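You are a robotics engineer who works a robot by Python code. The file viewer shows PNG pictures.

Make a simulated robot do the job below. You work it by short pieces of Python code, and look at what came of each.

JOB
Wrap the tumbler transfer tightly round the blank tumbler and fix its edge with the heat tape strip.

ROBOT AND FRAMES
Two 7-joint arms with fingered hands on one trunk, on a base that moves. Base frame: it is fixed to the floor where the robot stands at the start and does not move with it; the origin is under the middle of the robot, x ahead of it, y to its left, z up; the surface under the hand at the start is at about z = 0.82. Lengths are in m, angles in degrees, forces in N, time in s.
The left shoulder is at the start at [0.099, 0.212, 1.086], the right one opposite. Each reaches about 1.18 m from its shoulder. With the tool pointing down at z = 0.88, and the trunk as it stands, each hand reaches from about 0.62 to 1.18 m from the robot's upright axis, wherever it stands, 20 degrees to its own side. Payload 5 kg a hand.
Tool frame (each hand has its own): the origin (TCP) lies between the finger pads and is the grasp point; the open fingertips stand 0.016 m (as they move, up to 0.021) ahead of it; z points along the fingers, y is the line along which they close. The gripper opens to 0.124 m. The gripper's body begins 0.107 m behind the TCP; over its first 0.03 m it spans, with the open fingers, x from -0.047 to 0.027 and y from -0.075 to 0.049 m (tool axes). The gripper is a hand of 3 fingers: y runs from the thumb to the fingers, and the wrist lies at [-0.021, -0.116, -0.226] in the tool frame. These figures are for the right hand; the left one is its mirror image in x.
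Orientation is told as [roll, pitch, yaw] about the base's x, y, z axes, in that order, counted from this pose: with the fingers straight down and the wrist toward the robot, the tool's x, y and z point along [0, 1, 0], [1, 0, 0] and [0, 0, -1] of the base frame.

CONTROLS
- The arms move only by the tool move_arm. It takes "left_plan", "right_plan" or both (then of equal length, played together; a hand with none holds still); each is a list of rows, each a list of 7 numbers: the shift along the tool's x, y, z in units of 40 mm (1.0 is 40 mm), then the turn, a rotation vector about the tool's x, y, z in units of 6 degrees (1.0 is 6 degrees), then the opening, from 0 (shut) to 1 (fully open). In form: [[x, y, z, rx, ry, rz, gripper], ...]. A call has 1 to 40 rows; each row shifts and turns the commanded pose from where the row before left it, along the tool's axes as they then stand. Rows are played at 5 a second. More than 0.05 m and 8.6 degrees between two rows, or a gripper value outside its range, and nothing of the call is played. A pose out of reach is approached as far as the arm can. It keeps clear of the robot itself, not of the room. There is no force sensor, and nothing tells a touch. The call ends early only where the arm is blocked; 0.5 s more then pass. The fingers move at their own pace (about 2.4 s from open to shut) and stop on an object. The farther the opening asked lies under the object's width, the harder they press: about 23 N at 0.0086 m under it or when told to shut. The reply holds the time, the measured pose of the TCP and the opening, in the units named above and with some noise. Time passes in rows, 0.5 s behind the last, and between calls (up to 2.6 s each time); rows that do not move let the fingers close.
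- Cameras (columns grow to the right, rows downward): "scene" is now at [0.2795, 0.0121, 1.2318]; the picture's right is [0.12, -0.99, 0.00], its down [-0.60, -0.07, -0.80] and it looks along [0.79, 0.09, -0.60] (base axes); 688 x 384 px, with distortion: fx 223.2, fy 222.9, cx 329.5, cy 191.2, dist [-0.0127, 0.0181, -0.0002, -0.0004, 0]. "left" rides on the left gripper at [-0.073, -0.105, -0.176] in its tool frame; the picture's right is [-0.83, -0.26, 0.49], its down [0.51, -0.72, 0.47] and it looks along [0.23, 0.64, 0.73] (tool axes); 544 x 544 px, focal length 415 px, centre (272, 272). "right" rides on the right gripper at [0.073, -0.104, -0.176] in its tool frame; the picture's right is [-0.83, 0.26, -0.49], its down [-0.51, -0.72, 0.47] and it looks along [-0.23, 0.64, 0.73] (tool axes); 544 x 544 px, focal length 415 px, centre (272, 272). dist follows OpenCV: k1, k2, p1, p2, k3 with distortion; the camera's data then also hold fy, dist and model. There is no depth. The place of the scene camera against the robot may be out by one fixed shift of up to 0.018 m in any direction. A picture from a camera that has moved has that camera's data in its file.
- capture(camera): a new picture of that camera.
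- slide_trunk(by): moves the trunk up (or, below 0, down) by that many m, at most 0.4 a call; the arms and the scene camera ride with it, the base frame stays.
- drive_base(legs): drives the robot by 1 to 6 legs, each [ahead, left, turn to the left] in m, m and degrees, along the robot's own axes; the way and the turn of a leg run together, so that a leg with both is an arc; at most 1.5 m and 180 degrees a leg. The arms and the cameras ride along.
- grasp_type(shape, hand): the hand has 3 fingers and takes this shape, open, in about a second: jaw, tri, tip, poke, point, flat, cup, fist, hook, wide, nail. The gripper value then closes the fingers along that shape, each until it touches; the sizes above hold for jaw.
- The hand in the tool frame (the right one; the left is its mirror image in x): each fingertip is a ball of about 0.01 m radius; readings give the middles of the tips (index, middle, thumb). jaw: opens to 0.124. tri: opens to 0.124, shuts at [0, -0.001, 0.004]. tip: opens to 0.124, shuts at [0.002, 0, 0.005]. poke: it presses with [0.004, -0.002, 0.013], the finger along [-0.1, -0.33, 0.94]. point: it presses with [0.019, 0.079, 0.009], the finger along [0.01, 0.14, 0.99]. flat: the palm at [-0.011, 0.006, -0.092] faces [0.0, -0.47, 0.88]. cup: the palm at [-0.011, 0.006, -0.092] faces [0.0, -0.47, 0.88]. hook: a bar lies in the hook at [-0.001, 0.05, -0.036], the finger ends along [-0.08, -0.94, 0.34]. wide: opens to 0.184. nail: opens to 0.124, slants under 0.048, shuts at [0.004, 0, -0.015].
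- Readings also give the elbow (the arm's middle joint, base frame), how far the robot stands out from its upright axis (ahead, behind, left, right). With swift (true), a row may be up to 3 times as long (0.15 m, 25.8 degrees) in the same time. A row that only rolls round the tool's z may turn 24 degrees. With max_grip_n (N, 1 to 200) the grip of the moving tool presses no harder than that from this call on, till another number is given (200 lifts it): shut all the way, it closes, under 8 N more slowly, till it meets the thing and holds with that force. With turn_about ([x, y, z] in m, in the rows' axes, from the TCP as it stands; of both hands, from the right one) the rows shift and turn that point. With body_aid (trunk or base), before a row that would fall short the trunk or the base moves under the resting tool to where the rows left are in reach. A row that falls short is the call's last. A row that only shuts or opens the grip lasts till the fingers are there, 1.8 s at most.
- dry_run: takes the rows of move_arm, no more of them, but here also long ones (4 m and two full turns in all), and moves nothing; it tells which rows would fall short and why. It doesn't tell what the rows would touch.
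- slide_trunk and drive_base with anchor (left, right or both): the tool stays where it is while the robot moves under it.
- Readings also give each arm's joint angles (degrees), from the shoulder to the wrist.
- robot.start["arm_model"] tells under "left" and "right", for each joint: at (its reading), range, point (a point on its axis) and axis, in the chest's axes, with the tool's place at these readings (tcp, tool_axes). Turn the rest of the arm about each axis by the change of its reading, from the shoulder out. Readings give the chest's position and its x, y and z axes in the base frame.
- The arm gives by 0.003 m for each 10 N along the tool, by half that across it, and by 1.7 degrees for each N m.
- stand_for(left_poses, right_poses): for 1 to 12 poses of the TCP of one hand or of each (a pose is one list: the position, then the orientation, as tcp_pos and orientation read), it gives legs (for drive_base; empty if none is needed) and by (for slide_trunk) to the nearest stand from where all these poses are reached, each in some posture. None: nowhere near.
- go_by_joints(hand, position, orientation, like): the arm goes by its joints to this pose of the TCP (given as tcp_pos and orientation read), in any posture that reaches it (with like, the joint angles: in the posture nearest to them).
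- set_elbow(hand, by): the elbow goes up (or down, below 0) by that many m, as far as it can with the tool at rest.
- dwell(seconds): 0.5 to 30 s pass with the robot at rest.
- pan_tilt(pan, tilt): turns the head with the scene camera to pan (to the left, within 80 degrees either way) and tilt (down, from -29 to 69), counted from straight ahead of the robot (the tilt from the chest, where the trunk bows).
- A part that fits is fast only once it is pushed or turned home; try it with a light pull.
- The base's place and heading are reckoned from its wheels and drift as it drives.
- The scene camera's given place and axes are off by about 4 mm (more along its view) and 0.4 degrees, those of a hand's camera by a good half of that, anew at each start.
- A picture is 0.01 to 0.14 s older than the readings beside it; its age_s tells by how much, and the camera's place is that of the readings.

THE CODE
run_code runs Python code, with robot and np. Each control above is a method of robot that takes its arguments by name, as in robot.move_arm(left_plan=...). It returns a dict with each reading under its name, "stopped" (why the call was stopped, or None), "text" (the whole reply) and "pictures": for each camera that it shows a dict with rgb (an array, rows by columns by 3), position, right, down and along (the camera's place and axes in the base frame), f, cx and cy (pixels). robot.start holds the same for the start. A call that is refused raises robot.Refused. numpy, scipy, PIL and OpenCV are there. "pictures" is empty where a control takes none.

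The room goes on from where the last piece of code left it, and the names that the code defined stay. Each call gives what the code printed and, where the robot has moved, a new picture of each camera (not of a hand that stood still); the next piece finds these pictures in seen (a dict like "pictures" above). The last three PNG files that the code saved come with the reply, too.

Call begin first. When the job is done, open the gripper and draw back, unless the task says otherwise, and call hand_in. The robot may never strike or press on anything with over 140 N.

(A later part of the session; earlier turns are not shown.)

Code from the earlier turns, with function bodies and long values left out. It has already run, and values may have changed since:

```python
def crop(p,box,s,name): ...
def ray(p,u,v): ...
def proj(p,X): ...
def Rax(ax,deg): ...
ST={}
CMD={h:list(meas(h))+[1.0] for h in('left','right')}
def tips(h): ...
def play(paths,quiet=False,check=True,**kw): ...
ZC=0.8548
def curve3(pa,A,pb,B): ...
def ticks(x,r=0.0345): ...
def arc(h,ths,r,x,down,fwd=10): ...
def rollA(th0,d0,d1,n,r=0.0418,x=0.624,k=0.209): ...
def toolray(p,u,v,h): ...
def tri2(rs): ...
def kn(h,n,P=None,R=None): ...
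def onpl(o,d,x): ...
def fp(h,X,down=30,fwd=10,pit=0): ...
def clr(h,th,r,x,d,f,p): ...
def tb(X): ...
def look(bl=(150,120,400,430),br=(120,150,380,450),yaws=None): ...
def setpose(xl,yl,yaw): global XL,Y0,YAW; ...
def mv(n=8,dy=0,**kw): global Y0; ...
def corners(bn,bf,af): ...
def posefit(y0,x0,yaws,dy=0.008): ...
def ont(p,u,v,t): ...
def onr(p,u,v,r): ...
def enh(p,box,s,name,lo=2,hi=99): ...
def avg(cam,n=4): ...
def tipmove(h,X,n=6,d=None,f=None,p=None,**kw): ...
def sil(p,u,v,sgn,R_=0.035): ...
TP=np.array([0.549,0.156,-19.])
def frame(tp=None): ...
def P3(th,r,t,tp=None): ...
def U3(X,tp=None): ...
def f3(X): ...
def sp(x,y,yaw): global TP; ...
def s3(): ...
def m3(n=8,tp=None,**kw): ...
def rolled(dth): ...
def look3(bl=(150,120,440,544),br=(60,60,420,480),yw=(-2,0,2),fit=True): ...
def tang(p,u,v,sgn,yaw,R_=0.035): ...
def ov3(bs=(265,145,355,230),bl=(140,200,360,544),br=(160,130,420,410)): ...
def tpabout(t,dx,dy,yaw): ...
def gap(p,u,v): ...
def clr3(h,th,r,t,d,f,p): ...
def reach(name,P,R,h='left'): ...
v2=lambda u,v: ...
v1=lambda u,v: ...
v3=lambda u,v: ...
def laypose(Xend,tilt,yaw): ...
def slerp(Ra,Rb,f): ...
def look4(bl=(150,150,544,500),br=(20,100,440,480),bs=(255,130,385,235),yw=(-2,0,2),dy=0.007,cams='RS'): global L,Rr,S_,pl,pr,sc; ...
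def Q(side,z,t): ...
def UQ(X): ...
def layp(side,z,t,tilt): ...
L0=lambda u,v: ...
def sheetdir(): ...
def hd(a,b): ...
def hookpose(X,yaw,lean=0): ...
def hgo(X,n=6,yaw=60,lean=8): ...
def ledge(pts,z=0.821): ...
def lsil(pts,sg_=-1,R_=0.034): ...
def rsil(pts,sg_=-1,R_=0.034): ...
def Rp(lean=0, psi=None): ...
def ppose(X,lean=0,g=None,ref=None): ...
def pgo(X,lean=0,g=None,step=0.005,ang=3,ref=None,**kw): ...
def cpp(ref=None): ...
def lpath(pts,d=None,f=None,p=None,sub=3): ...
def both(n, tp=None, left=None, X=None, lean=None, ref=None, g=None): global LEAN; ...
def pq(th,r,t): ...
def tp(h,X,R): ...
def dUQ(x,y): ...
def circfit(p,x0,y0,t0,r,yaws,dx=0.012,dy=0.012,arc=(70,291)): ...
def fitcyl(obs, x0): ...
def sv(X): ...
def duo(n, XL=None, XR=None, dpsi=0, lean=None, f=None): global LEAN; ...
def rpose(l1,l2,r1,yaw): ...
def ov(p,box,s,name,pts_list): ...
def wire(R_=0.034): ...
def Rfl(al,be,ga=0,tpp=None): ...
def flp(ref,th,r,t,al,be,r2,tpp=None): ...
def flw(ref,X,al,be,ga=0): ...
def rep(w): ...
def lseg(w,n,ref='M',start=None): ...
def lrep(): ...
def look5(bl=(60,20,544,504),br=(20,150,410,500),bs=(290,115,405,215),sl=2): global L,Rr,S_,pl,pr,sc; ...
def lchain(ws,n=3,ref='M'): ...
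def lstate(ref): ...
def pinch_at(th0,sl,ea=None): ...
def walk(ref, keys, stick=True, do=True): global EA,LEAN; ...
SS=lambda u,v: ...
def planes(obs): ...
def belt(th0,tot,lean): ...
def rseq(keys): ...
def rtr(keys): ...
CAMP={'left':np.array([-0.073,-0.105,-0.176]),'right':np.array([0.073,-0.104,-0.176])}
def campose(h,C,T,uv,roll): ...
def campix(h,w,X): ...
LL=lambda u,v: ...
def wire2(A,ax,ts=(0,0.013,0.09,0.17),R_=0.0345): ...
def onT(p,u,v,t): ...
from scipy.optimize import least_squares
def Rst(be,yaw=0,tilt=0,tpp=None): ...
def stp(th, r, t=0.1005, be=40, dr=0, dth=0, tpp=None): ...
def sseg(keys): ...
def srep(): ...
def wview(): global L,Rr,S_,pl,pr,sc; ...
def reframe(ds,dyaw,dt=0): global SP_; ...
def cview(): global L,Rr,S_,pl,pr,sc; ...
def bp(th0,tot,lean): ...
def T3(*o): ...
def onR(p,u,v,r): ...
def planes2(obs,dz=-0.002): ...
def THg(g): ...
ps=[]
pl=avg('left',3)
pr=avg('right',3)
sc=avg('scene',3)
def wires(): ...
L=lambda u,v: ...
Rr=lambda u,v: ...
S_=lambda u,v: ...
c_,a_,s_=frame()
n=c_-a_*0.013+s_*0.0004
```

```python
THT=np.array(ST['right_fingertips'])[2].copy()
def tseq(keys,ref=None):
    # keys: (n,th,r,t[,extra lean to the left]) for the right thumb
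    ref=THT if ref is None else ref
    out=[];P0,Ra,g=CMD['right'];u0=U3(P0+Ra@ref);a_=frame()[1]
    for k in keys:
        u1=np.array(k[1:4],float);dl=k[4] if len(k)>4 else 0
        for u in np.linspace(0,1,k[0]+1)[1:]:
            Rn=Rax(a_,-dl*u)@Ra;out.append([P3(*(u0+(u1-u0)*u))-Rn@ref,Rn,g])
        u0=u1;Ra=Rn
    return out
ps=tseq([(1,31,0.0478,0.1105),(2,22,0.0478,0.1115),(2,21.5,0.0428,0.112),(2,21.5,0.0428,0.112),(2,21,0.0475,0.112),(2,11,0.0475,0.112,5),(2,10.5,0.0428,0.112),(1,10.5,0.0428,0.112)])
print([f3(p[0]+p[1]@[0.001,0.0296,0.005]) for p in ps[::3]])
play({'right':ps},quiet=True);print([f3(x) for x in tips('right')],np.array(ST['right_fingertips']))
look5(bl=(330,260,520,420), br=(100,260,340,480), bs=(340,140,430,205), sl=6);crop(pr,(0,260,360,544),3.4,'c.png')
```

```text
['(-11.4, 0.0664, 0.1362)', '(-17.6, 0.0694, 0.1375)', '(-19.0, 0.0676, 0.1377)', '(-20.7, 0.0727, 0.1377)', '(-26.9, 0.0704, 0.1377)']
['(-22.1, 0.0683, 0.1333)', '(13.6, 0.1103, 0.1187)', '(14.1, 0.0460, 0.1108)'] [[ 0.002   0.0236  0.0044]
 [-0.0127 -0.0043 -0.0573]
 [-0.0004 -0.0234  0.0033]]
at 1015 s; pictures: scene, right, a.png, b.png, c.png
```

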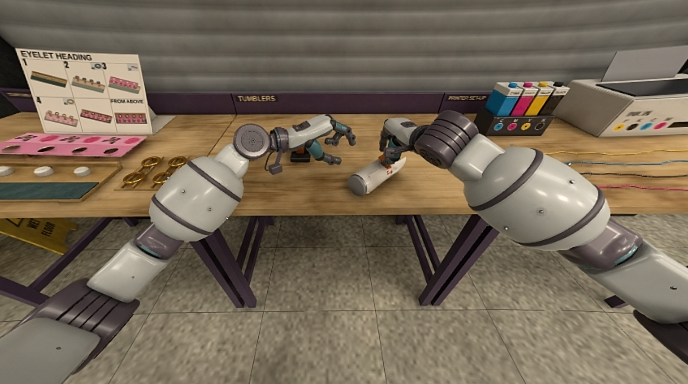

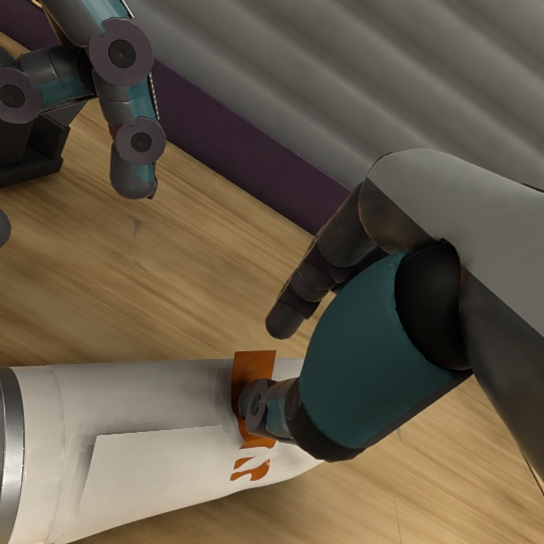

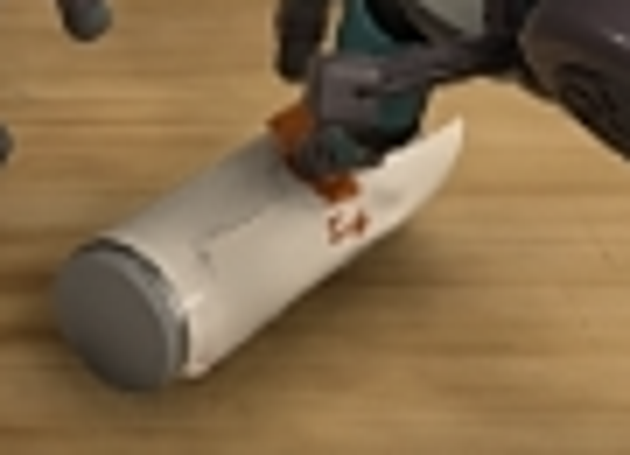

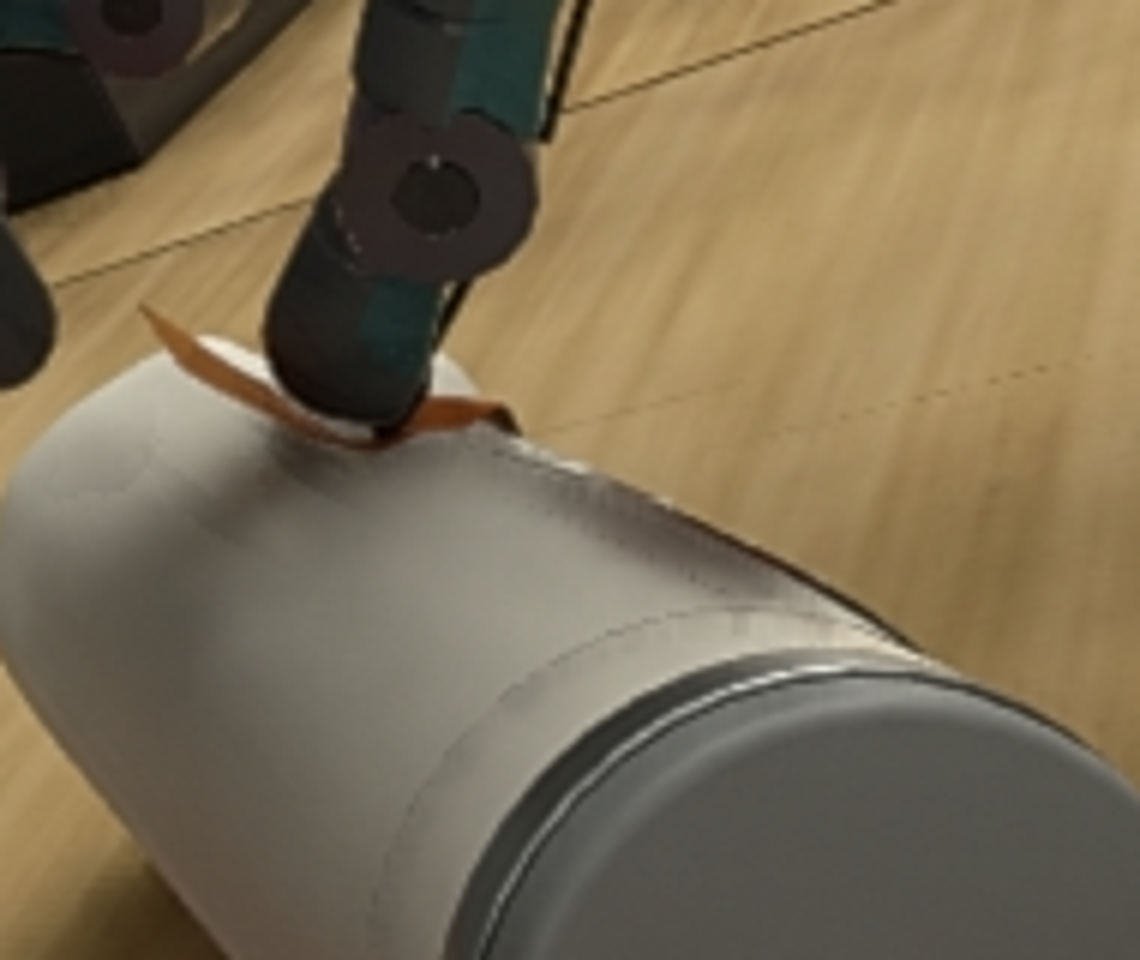

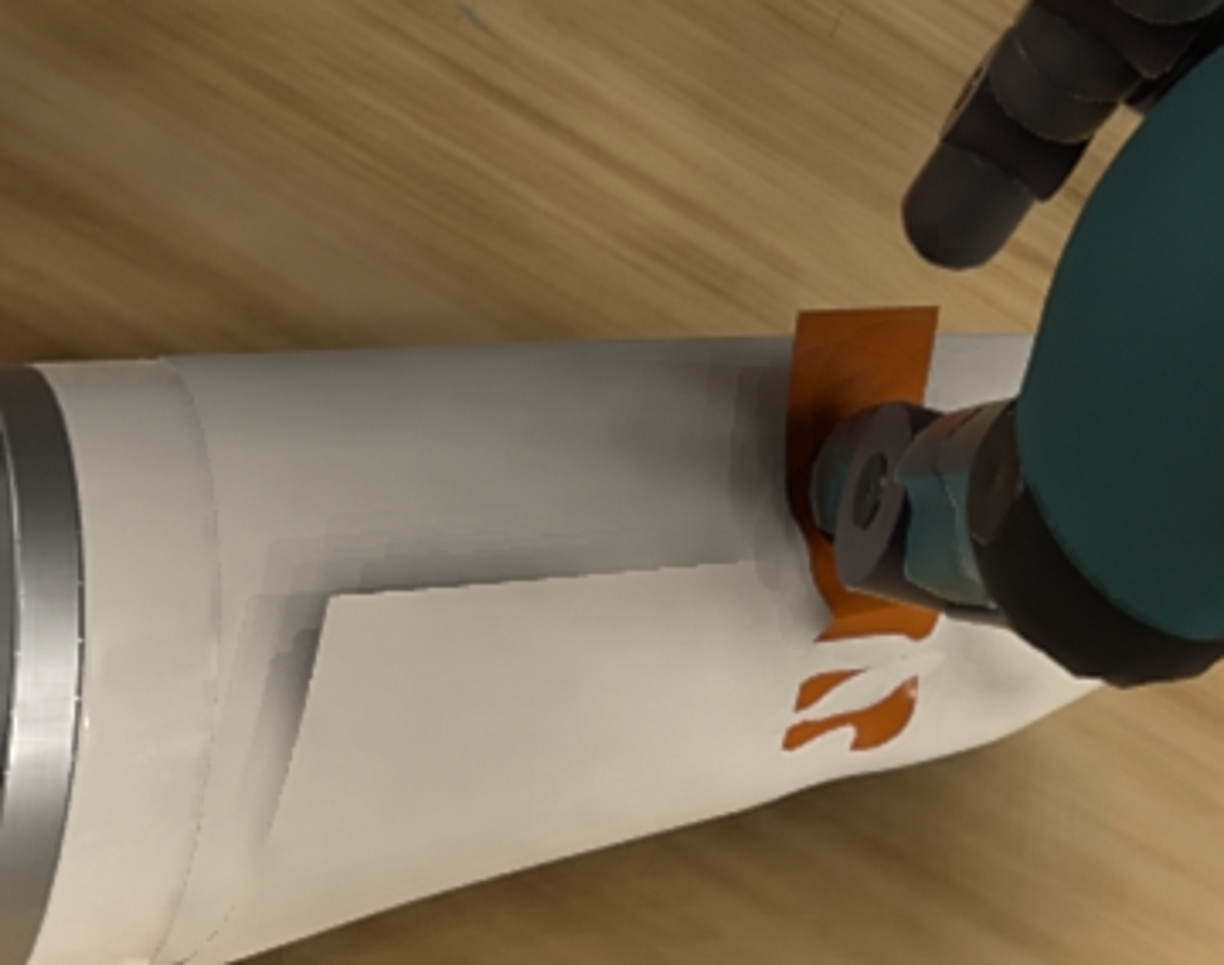

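```python
from scipy.ndimage import map_coordinates, gaussian_filter
def satim(p):
    im=gaussian_filter(p['rgb'].astype(float),(0.5,0.5,0));return (im[...,0]-im[...,2])/(im.sum(2)+15)
def silpts(p,sgn,ts,R_=0.0347,rng=0.014):
    c,a,s=frame();o=np.array(ray(p,272,272)[0]);S=satim(p);out=[]
    for t in ts:
        C=c+a*t;v=o-C;v-=a*(v@a);D=np.linalg.norm(v);v/=D;w=np.cross(v,a);w*=np.sign(w@s)*sgn
        n=v*(R_/D)+w*np.sqrt(1-(R_/D)**2);ds=np.arange(-rng,rng,0.0002)
        uv=proj(p,np.array([C+n*(R_+d) for d in ds]))
        if uv.min()<2 or uv[:,0].max()>S.shape[1]-2 or uv[:,1].max()>S.shape[0]-2: continue
        q=map_coordinates(S,(uv-0.5).T[::-1],order=1);k=8
        gr=np.array([q[i:i+k].mean()-q[i-k:i].mean() for i in range(k,len(q)-k)]);i=gr.argmax()
        if gr[i]>0.05 and q[i+k:i+2*k].mean()>0.14: out.append((p,*uv[i+k]))
    return out
def track2(ts=(0.02,0.035,0.05,0.065,0.08,0.14,0.155),apply=True,cams=None):
    obs=[]
    for p,sg,R_ in cams or ((pr,-1,0.0347),(pl,-1,0.0347)):
        obs+=[(o,sg,R_) for o in silpts(p,sg,ts)]
    x,e=planes2(obs,-0.003);keep=[o for o,ee in zip(obs,e) if abs(ee)<3];x,e=planes2(keep,-0.003);print('side at lid, base (mm)',x,e)
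    if apply:
        c,a,s=frame();n=c+s*x[0]/1000;sp(n[0],n[1],TP[2]-np.degrees((x[1]-x[0])/170));print(TP.round(4))
track2();print([f3(x) for x in tips('right')])
ov(pl,(320,280,544,520),4,'b.png',wires());ov(pr,(0,310,350,544),3,'c.png',wires());ov(sc,(340,140,430,205),8,'a.png',wires())
```

```text
side at lid, base (mm) [-10.    9.8] [-2.2 -0.1  1.7 -1.1 -1.6  0.4  2.6]
[  0.6488   0.0124 -56.1733]
['(-26.1, 0.0705, 0.1306)', '(11.6, 0.1094, 0.1221)', '(10.4, 0.0454, 0.1125)']
at 1015 s; pictures: b.png, c.png, a.png
```

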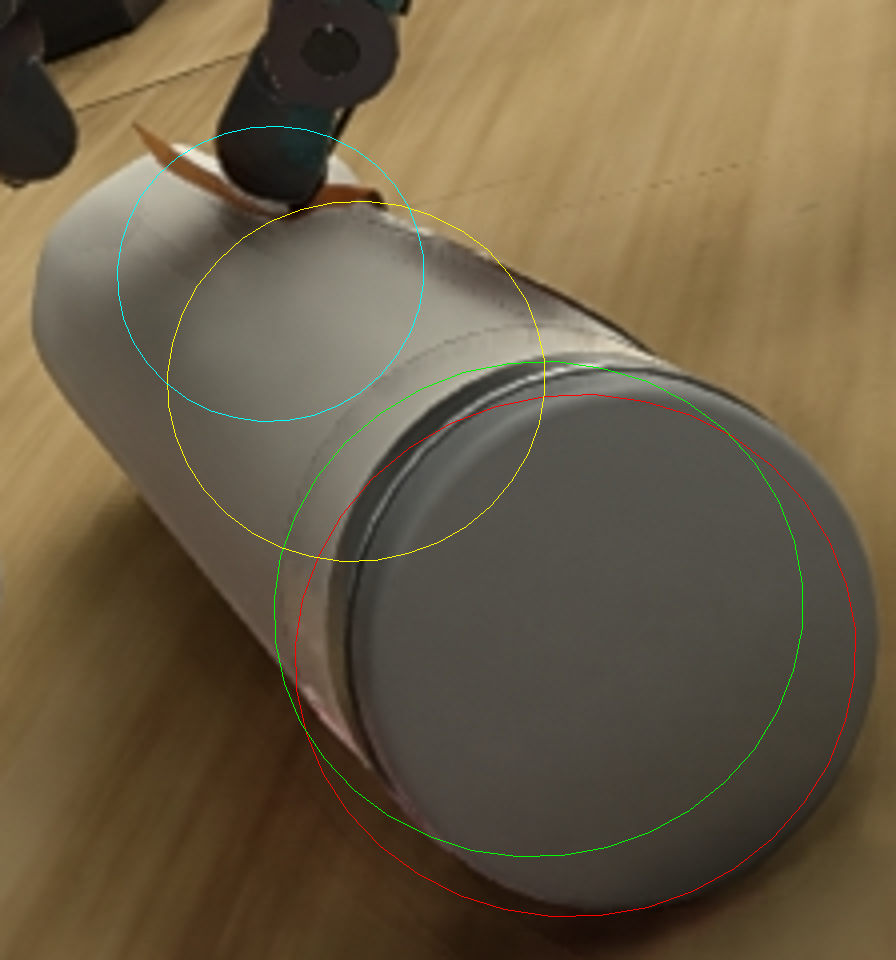

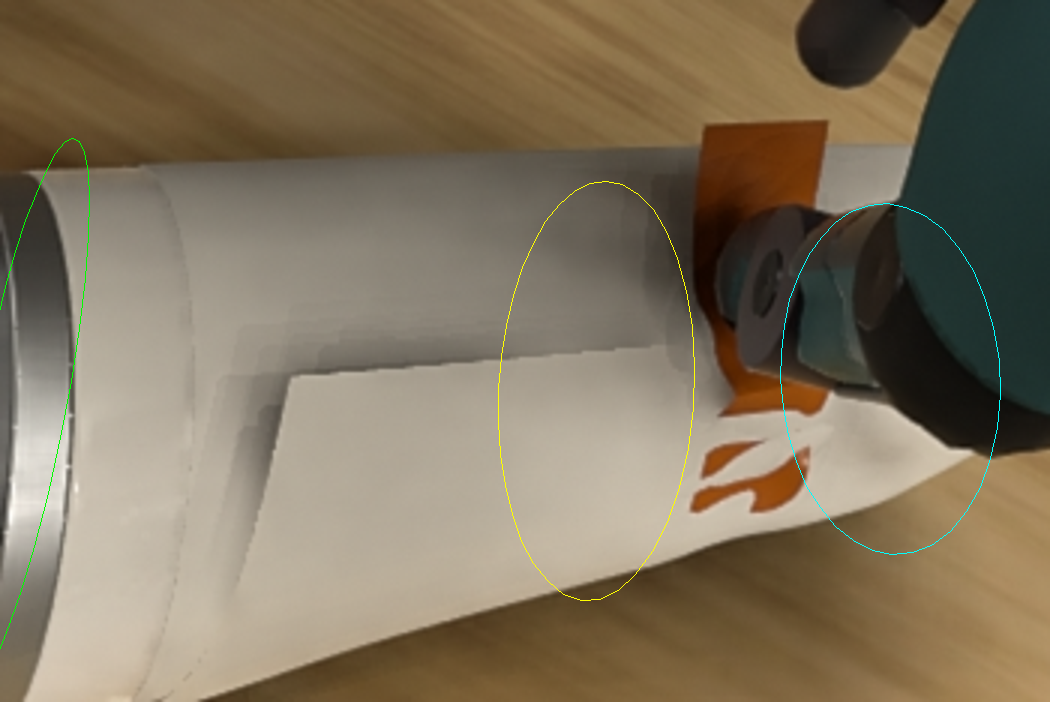

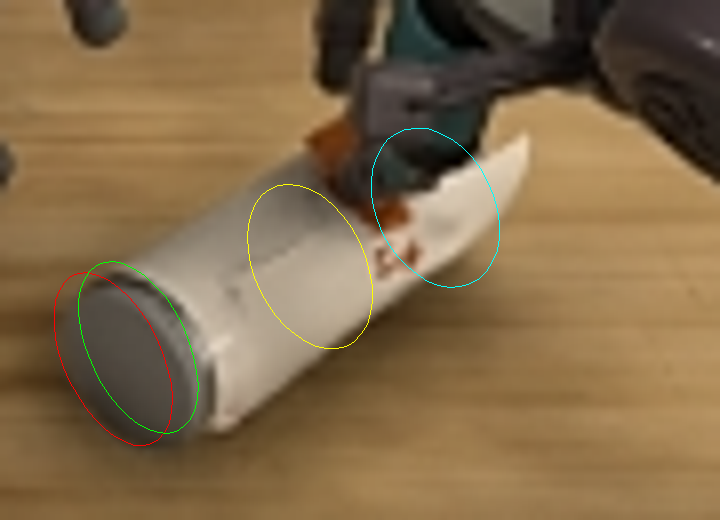

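```python
sp(0.6412,0.0059,-49.5)
L=lambda u,v:(pl,320+u/4,280+v/4);Rr=lambda u,v:(pr,u/3,310+v/3);S_=lambda u,v:(sc,340+u/8,140+v/8)
obs=[(Rr(80,169),-1,0.034),(Rr(300,159),-1,0.0347),(Rr(600,149),-1,0.0347),(Rr(870,145),-1,0.0347),(L(60,390),-1,0.0347),(L(200,570),-1,0.0347),(L(330,735),-1,0.034),(L(700,380),1,0.034),(Rr(400,636),1,0.0365),(Rr(600,582),1,0.0365)]
print(planes(obs),planes2(obs,-0.003),planes2(obs,0))
for p in (pr,pl):
    o=silpts(p,-1,(0.02,0.05,0.08,0.14));print([(round(x[1],1),round(x[2],1)) for x in o])
print(Rr(300,159)[1:],L(200,570)[1:])
```

```text
(array([-3.9, -1.5, -8.3, -3.6]), array([0.1, 0.1, 0.7, 0.3, 0.2, 0.5, 1.2, 0.6, 0.7, 1.8])) (array([-4. , -8.3]), array([ 0.9,  0.6,  0.8, -0.2,  0.4,  0.4,  1. ,  1.5,  0.5,  1.7])) (array([-3.7, -7.3]), array([-0.8, -0.9, -0.6, -1.2,  1.9,  1.5,  1.8, -0.5,  1. ,  2.1]))
[(np.float64(36.8), np.float64(365.4)), (np.float64(107.2), np.float64(362.4)), (np.float64(164.4), np.float64(359.9)), (np.float64(251.9), np.float64(383.0))]
[(np.float64(404.3), np.float64(464.9)), (np.float64(385.1), np.float64(441.1)), (np.float64(370.0), np.float64(422.3))]
(100.0, 363.0) (370.0, 422.5)
at 1015 s; pictures: none, as the robot has not moved
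```

```python
c_,a_,s_=frame();n=c_-s_*0.004;sp(n[0],n[1],TP[2]+1.4)
THT=np.array(ST['right_fingertips'])[2].copy();print(f3(CMD['right'][0]+CMD['right'][1]@THT),f3(tips('right')[2]))
ps=tseq([(2,19,0.0505,0.110),(4,9,0.0495,0.1115,18),(3,8,0.0425,0.112),(1,8,0.0425,0.112),(2,8,0.049,0.112),(3,-3,0.049,0.112,12),(3,-3.5,0.0425,0.112),(1,-3.5,0.0425,0.112)])
print([f3(p[0]+p[1]@[0.001,0.0236,0.005]) for p in ps[::3]],sv(ps[-1][0]+ps[-1][1]@CAMP['right']).round(3))
play({'right':ps},quiet=True);print([f3(x) for x in tips('right')],np.array(ST['right_fingertips']))
look5(bl=(310,260,520,420), br=(100,260,340,480), bs=(340,140,430,205), sl=5.5);crop(pr,(0,260,360,544),3.4,'c.png');track2(ts=(0.02,0.035,0.05,0.065,0.08,0.09),apply=False)
```

```text
(20.8, 0.0447, 0.1112) (21.8, 0.0481, 0.1103)
['(-17.4, 0.0663, 0.1346)', '(-23.3, 0.0666, 0.1347)', '(-31.8, 0.0624, 0.1356)', '(-35.0, 0.0593, 0.1360)', '(-34.9, 0.0640, 0.1360)', '(-43.9, 0.0621, 0.1360)', '(-46.8, 0.0590, 0.1360)'] [ 0.005  1.053 -0.029]
['(-41.8, 0.0609, 0.1358)', '(-9.4, 0.1106, 0.1201)', '(2.5, 0.0479, 0.1126)'] [[ 0.002   0.0236  0.0044]
 [-0.0127 -0.0043 -0.0573]
 [-0.0015 -0.0249  0.0032]]
side at lid, base (mm) [3.3 2.4] [-0.1  0.6  0.4  0.3  0.2  0.1 -0.4 -0.3 -0.2 -0.3 -0.1 -0.2]
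at 1020 s; pictures: scene, right, a.png, b.png, c.png
```

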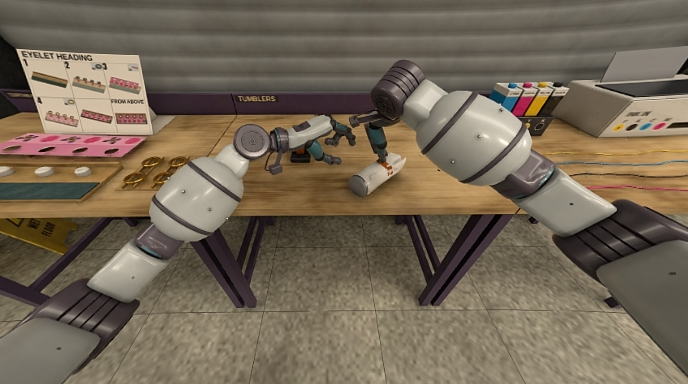

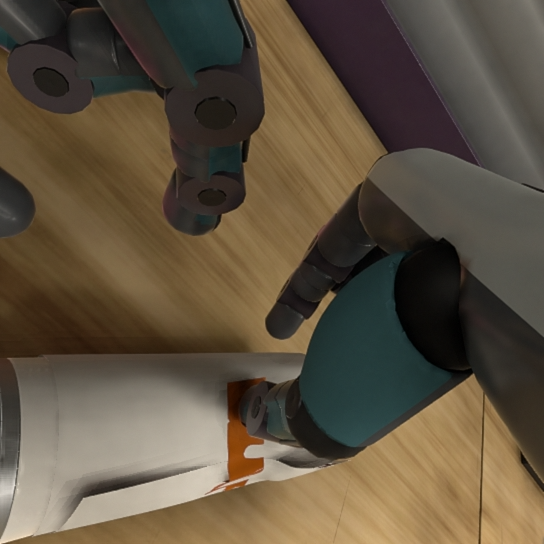

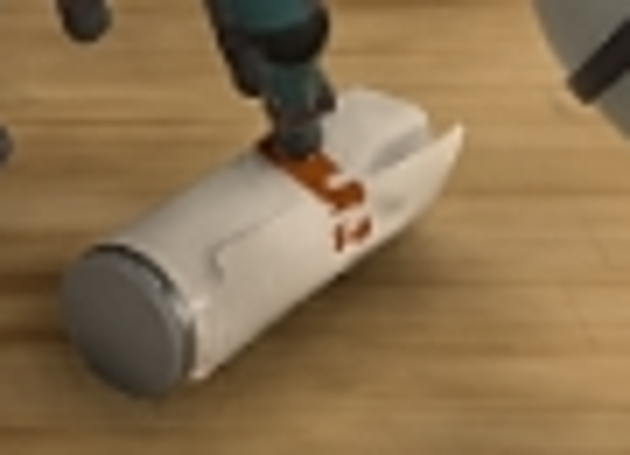

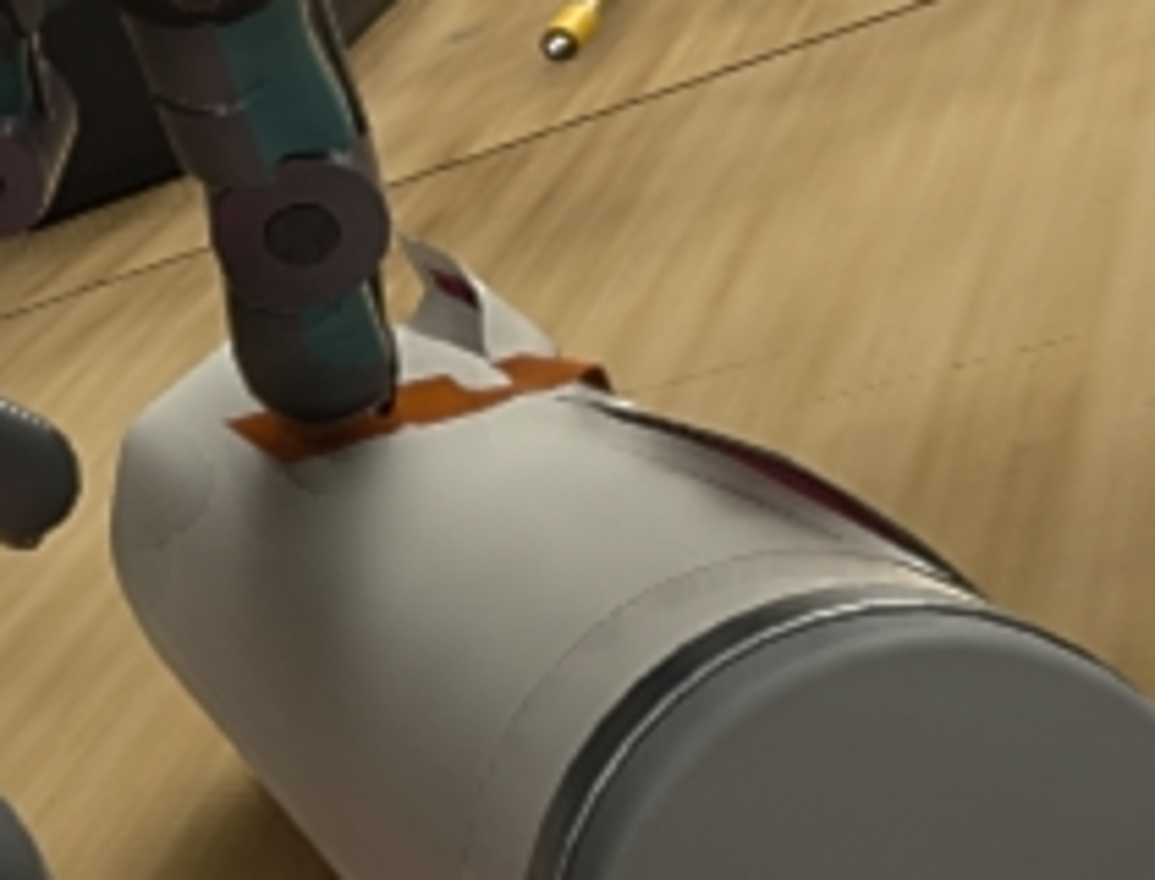

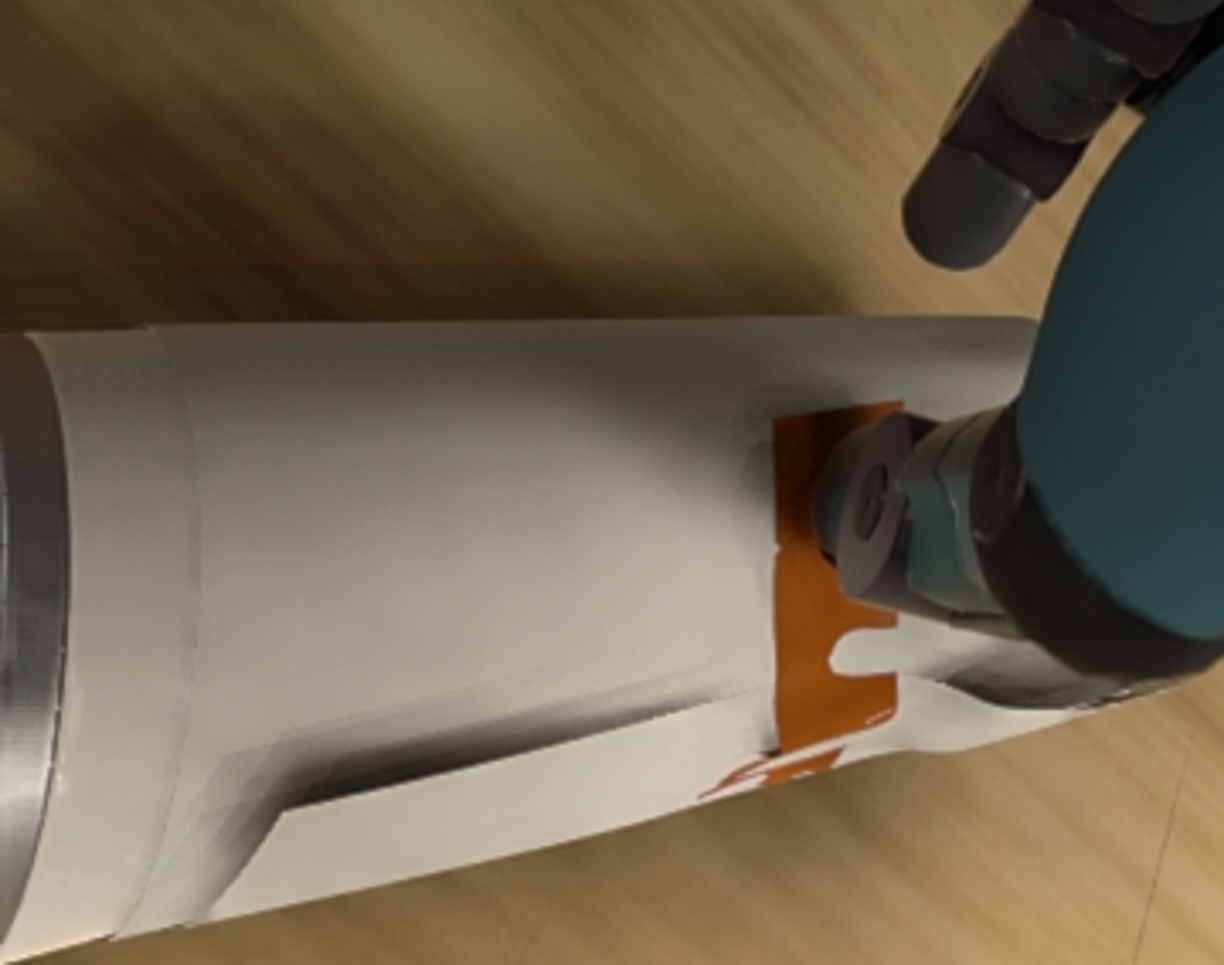

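```python
track2(ts=(0.02,0.035,0.05,0.065,0.08,0.09))
ps=tseq([(3,-6,0.052,0.112),(3,-20,0.051,0.112,8),(2,-20,0.051,0.112)])
play({'right':ps},quiet=True);print('cmd',f3(CMD['right'][0]+CMD['right'][1]@THT),'meas',[f3(x) for x in tips('right')],np.array(ST['right_fingertips'])[2],ST['right_joint angles'])
look5(bl=(310,260,520,420), br=(100,260,340,480), bs=(340,140,430,205), sl=5.5);crop(pr,(0,260,360,544),3.4,'c.png');track2(ts=(0.02,0.035,0.05,0.065,0.08,0.09),apply=False)
```

```text
side at lid, base (mm) [3.3 2.4] [-0.1  0.6  0.4  0.3  0.2  0.1 -0.4 -0.3 -0.2 -0.3 -0.1 -0.2]
[  0.6418   0.0063 -47.7967]
cmd (-20.0, 0.0510, 0.1120) meas ['(-53.5, 0.0686, 0.1351)', '(-21.2, 0.1147, 0.1196)', '(-15.9, 0.0501, 0.1104)'] [-0.0001 -0.0251  0.0036] [99.8, 30.6, -57.1, 94.3, 37.7, -96.7, 29.0]
side at lid, base (mm) [-3.4 -4.1] [-2.8  0.2 -0.1 -0.6 -0.8 -1.1  1.3  1.2  1.   0.7  0.6  0.4]
at 1022 s; pictures: scene, right, a.png, b.png, c.png
```

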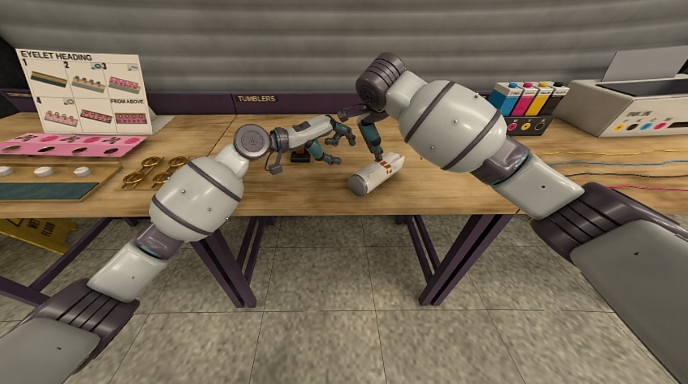

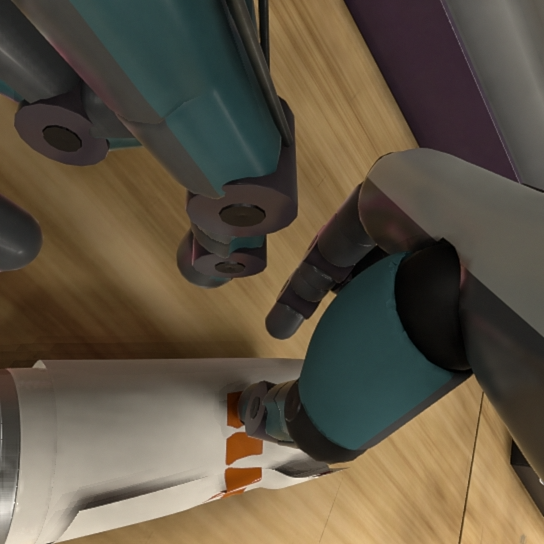

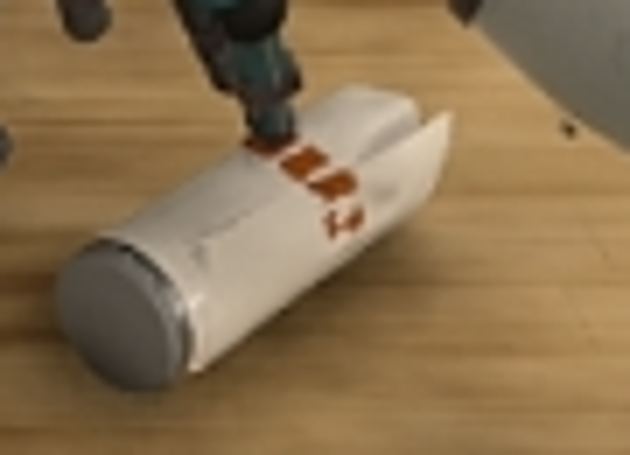

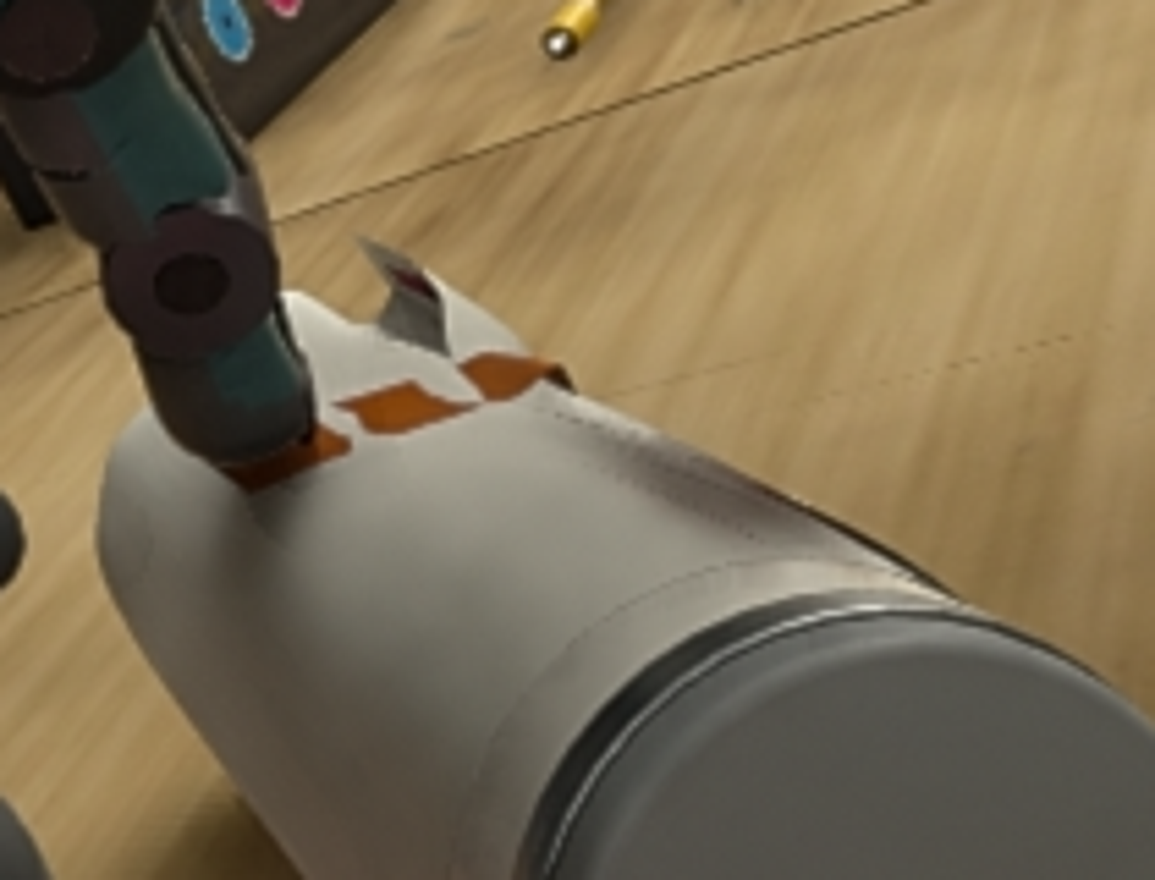

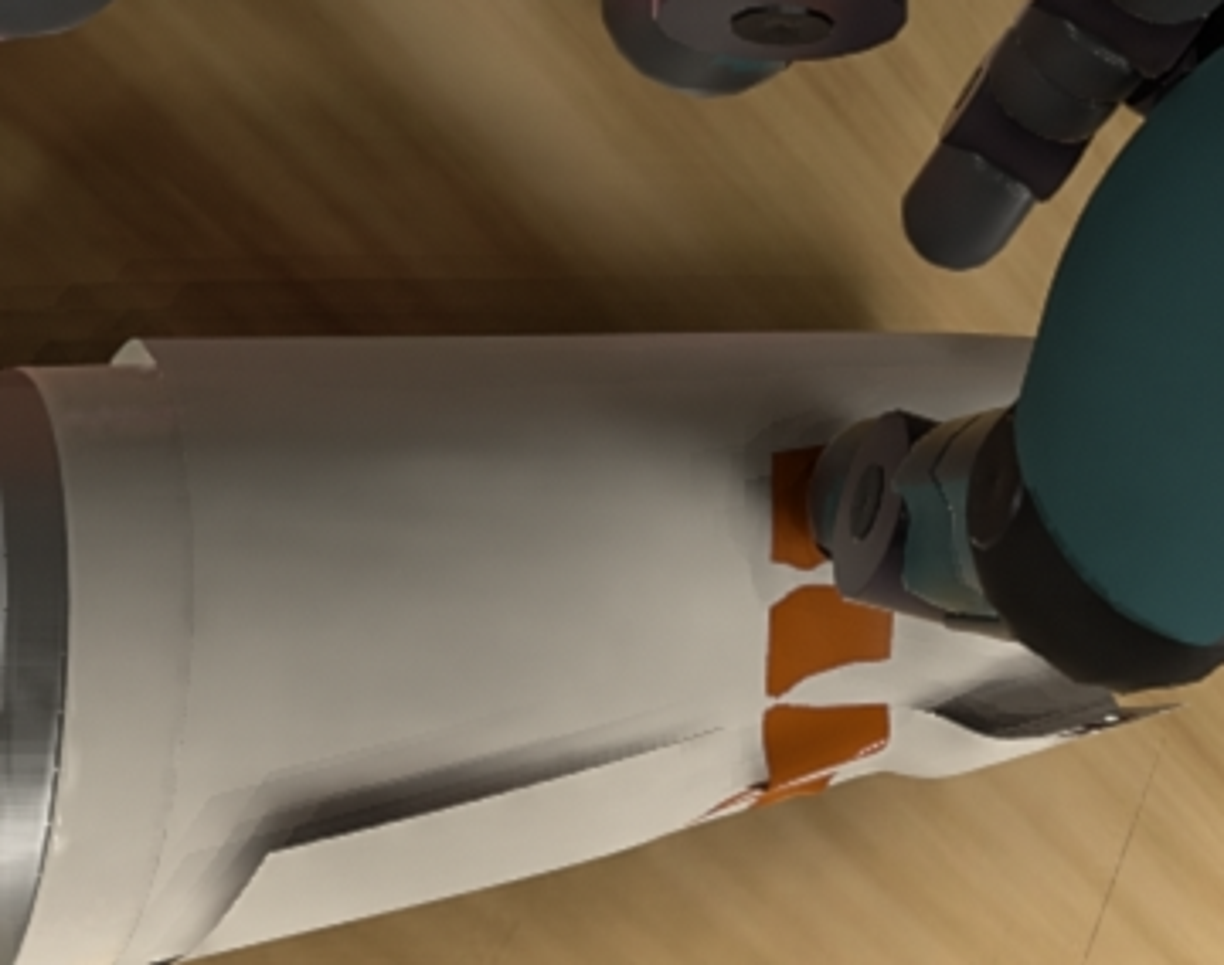

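```python
track2(ts=(0.035,0.05,0.065,0.08,0.09))
ps=tseq([(2,-22,0.052,0.1135,-3),(3,-22,0.0455,0.1135),(2,-22,0.0455,0.1135)])
play({'right':ps},quiet=True);print('cmd',f3(CMD['right'][0]+CMD['right'][1]@THT),'meas',f3(tips('right')[2]))
ps=tseq([(3,-22,0.056,0.1135),(6,10,0.062,0.113,-22),(3,15,0.085,0.113,-6)])
play({'right':ps},quiet=True)
look5(bl=(310,260,544,520), br=(100,260,340,480), bs=(340,140,430,205), sl=4.5);crop(pr,(0,260,360,544),3.4,'c.png');track2(ts=(0.035,0.05,0.065,0.08,0.09),apply=False)
```

```text
side at lid, base (mm) [-4.8 -2.2] [-0.5 -0.5 -0.7 -0.7 -0.7  0.5  0.5  0.6  0.8  0.7]
[  0.6453   0.0095 -48.673 ]
cmd (-22.0, 0.0455, 0.1135) meas (-19.4, 0.0471, 0.1141)
side at lid, base (mm) [ 2.6 -1.4] [-0.4 -0.3 -0.2 -0.3 -0.3  0.4  0.4  0.3  0.1  0.1]
at 1027 s; pictures: scene, right, a.png, b.png, c.png
```

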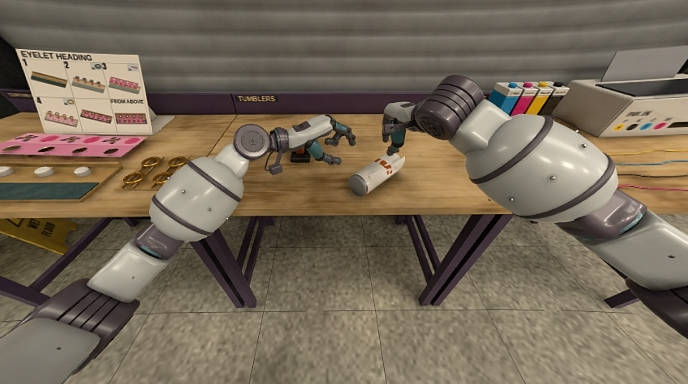

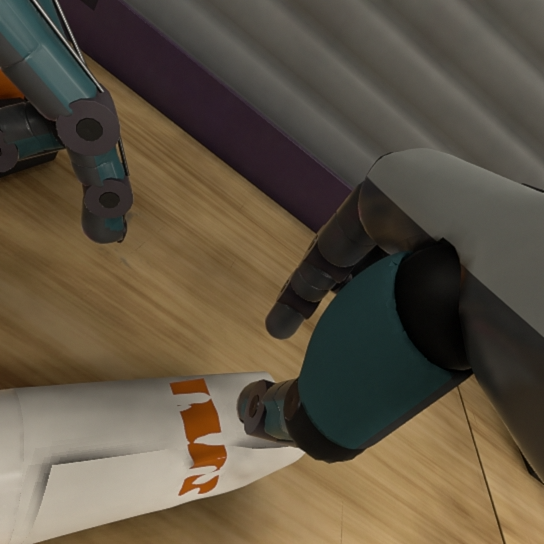

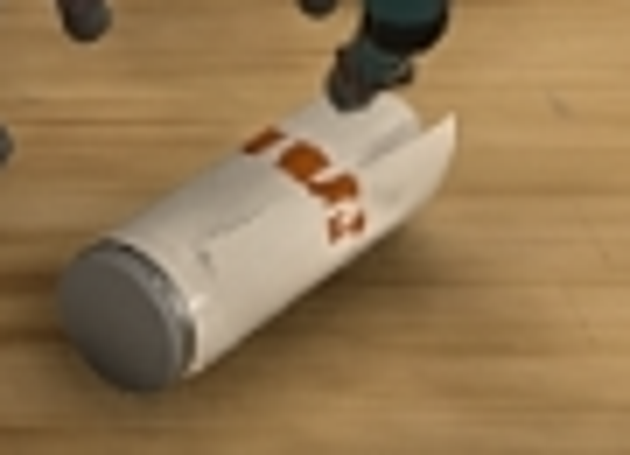

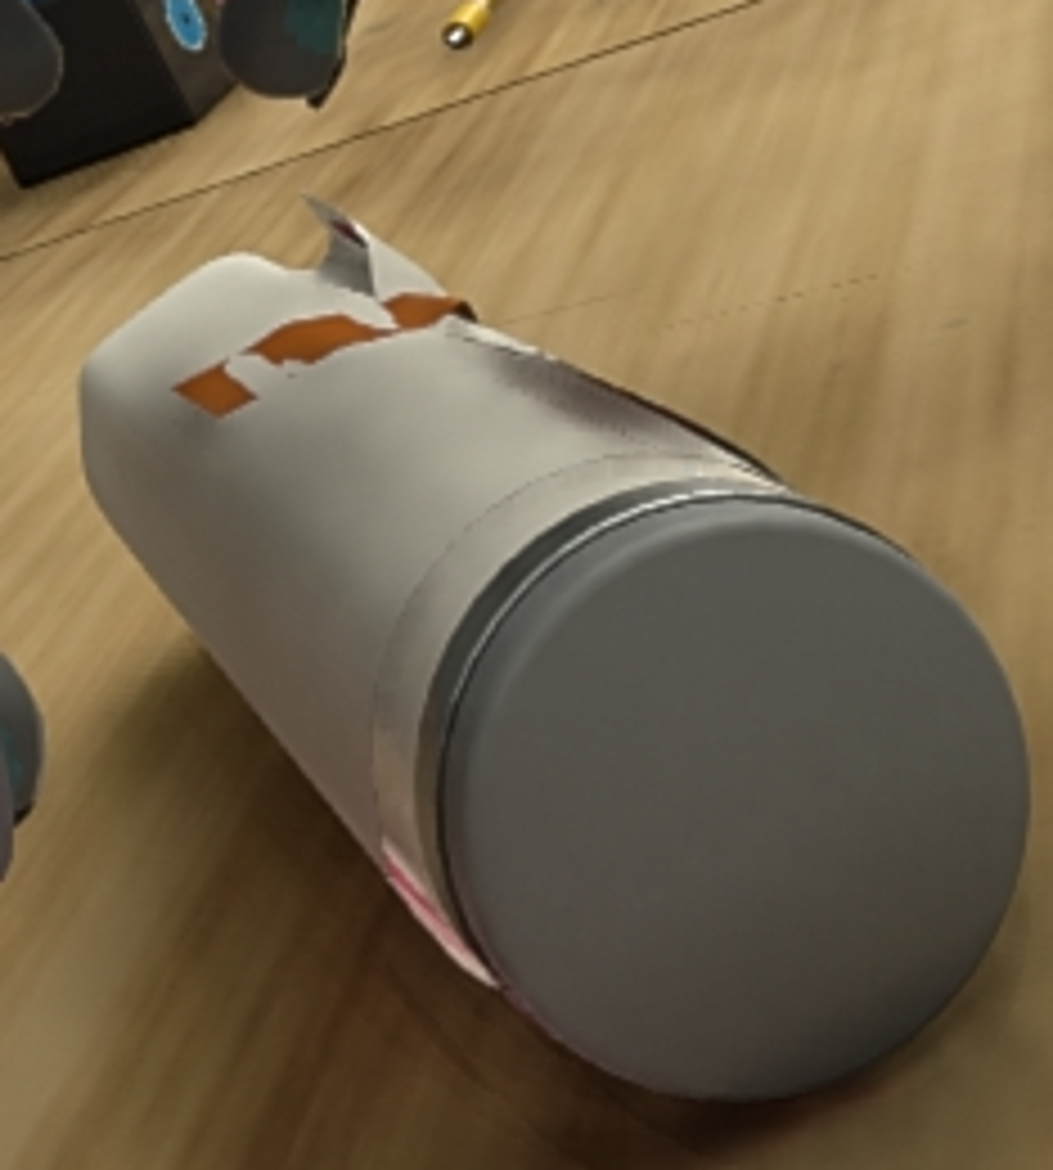

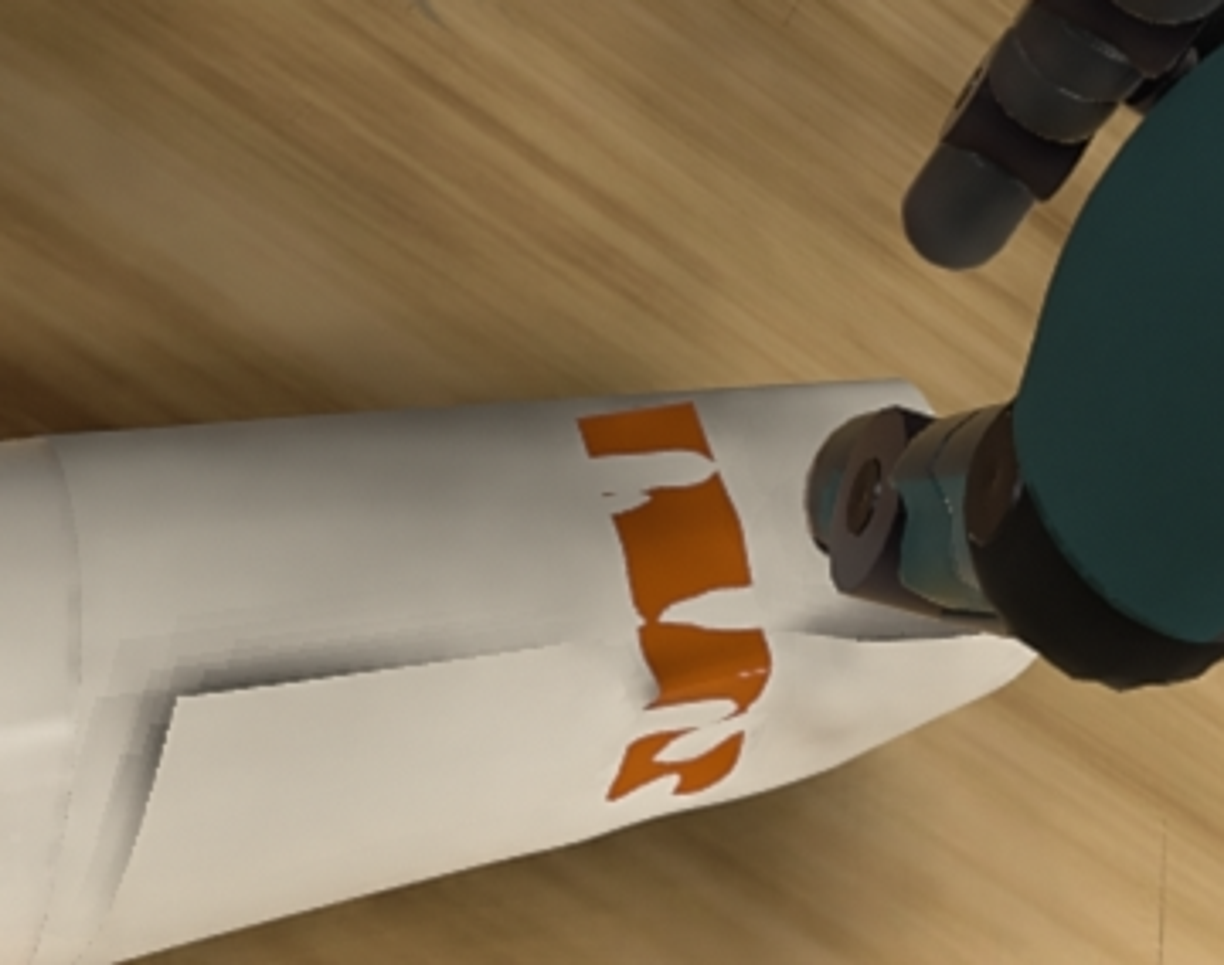

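```python
track2(ts=(0.035,0.05,0.065,0.08,0.09))
bl=(310,260);L=lambda u,v:(pl,310+u/4.5,260+v/4.5);Rr=lambda u,v:(pr,u/3.4,260+v/3.4)
lidp=[(455,800),(480,690),(560,575),(660,522),(760,512),(880,552),(985,665),(1028,800),(1005,930),(920,1040),(800,1097),(680,1092),(560,1030),(480,920)]
def lidt(pts):
    def f(x):
        X=np.array([sv(onT(*p_,x[2]))[:2]-[0,ZC] for p_ in pts]);return (np.hypot(X[:,0]-x[0],X[:,1]-x[1])-0.0335)*1000
    r=least_squares(f,[0,0,0],x_scale=0.001);return r.x.round(4),r.fun.round(1)
print(lidt([L(*q) for q in lidp]))
for q in ((375,720),(410,600),(500,500),(620,456),(690,460)): print('sleeve',f3(onR(*L(*q),0.0347)))
for q in ((418,740),(450,630),(540,535),(660,487)): print('rim',f3(onR(*L(*q),0.0342)))
for q in ((50,440),(80,560),(75,740),(35,950)): print('sleeve R',f3(onR(*Rr(*q),0.0347)))
T3(Rr(177,697),S_(205,245));T3(L(303,192),S_(456,115));T3(L(303,192),Rr(1035,655))
ov(pl,(310,260,544,520),4.5,'b.png',wires());ov(sc,(340,140,430,205),10,'a.png',wires())
```

```text
side at lid, base (mm) [ 2.6 -1.4] [-0.4 -0.3 -0.2 -0.3 -0.3  0.4  0.4  0.3  0.1  0.1]
[  0.6434   0.0078 -47.3248]
(array([ 0.0009, -0.0015,  0.0036]), array([ 0.2,  0.5,  1.1,  0.6, -0.1, -1.1, -1.5,  0. ,  1.1,  1.1,  0.5, -0.7, -1.2, -0.8]))
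sleeve (-56.2, 0.0347, 0.0211)
sleeve (-31.5, 0.0347, 0.0220)
sleeve (-4.4, 0.0347, 0.0225)
sleeve (21.5, 0.0347, 0.0218)
sleeve (33.4, 0.0347, 0.0189)
rim (-52.7, 0.0342, 0.0100)
rim (-31.3, 0.0342, 0.0116)
rim (-6.0, 0.0342, 0.0109)
rim (19.1, 0.0342, 0.0101)
sleeve R (-37.1, 0.0347, 0.0219)
sleeve R (-0.1, 0.0347, 0.0220)
sleeve R (34.2, 0.0347, 0.0216)
sleeve R (83.7, 0.0347, 0.0227)
(28.4, 0.0443, 0.0297) [0.0211 0.039  0.0297] [0.0005, 0.0005]
(45.0, 0.0512, 0.1909) [0.0362 0.0362 0.1909] [0.0002, 0.0002]
(45.7, 0.0519, 0.1784) [0.0371 0.0363 0.1784] [0.0051, 0.0051]
at 1027 s; pictures: b.png, a.png
```

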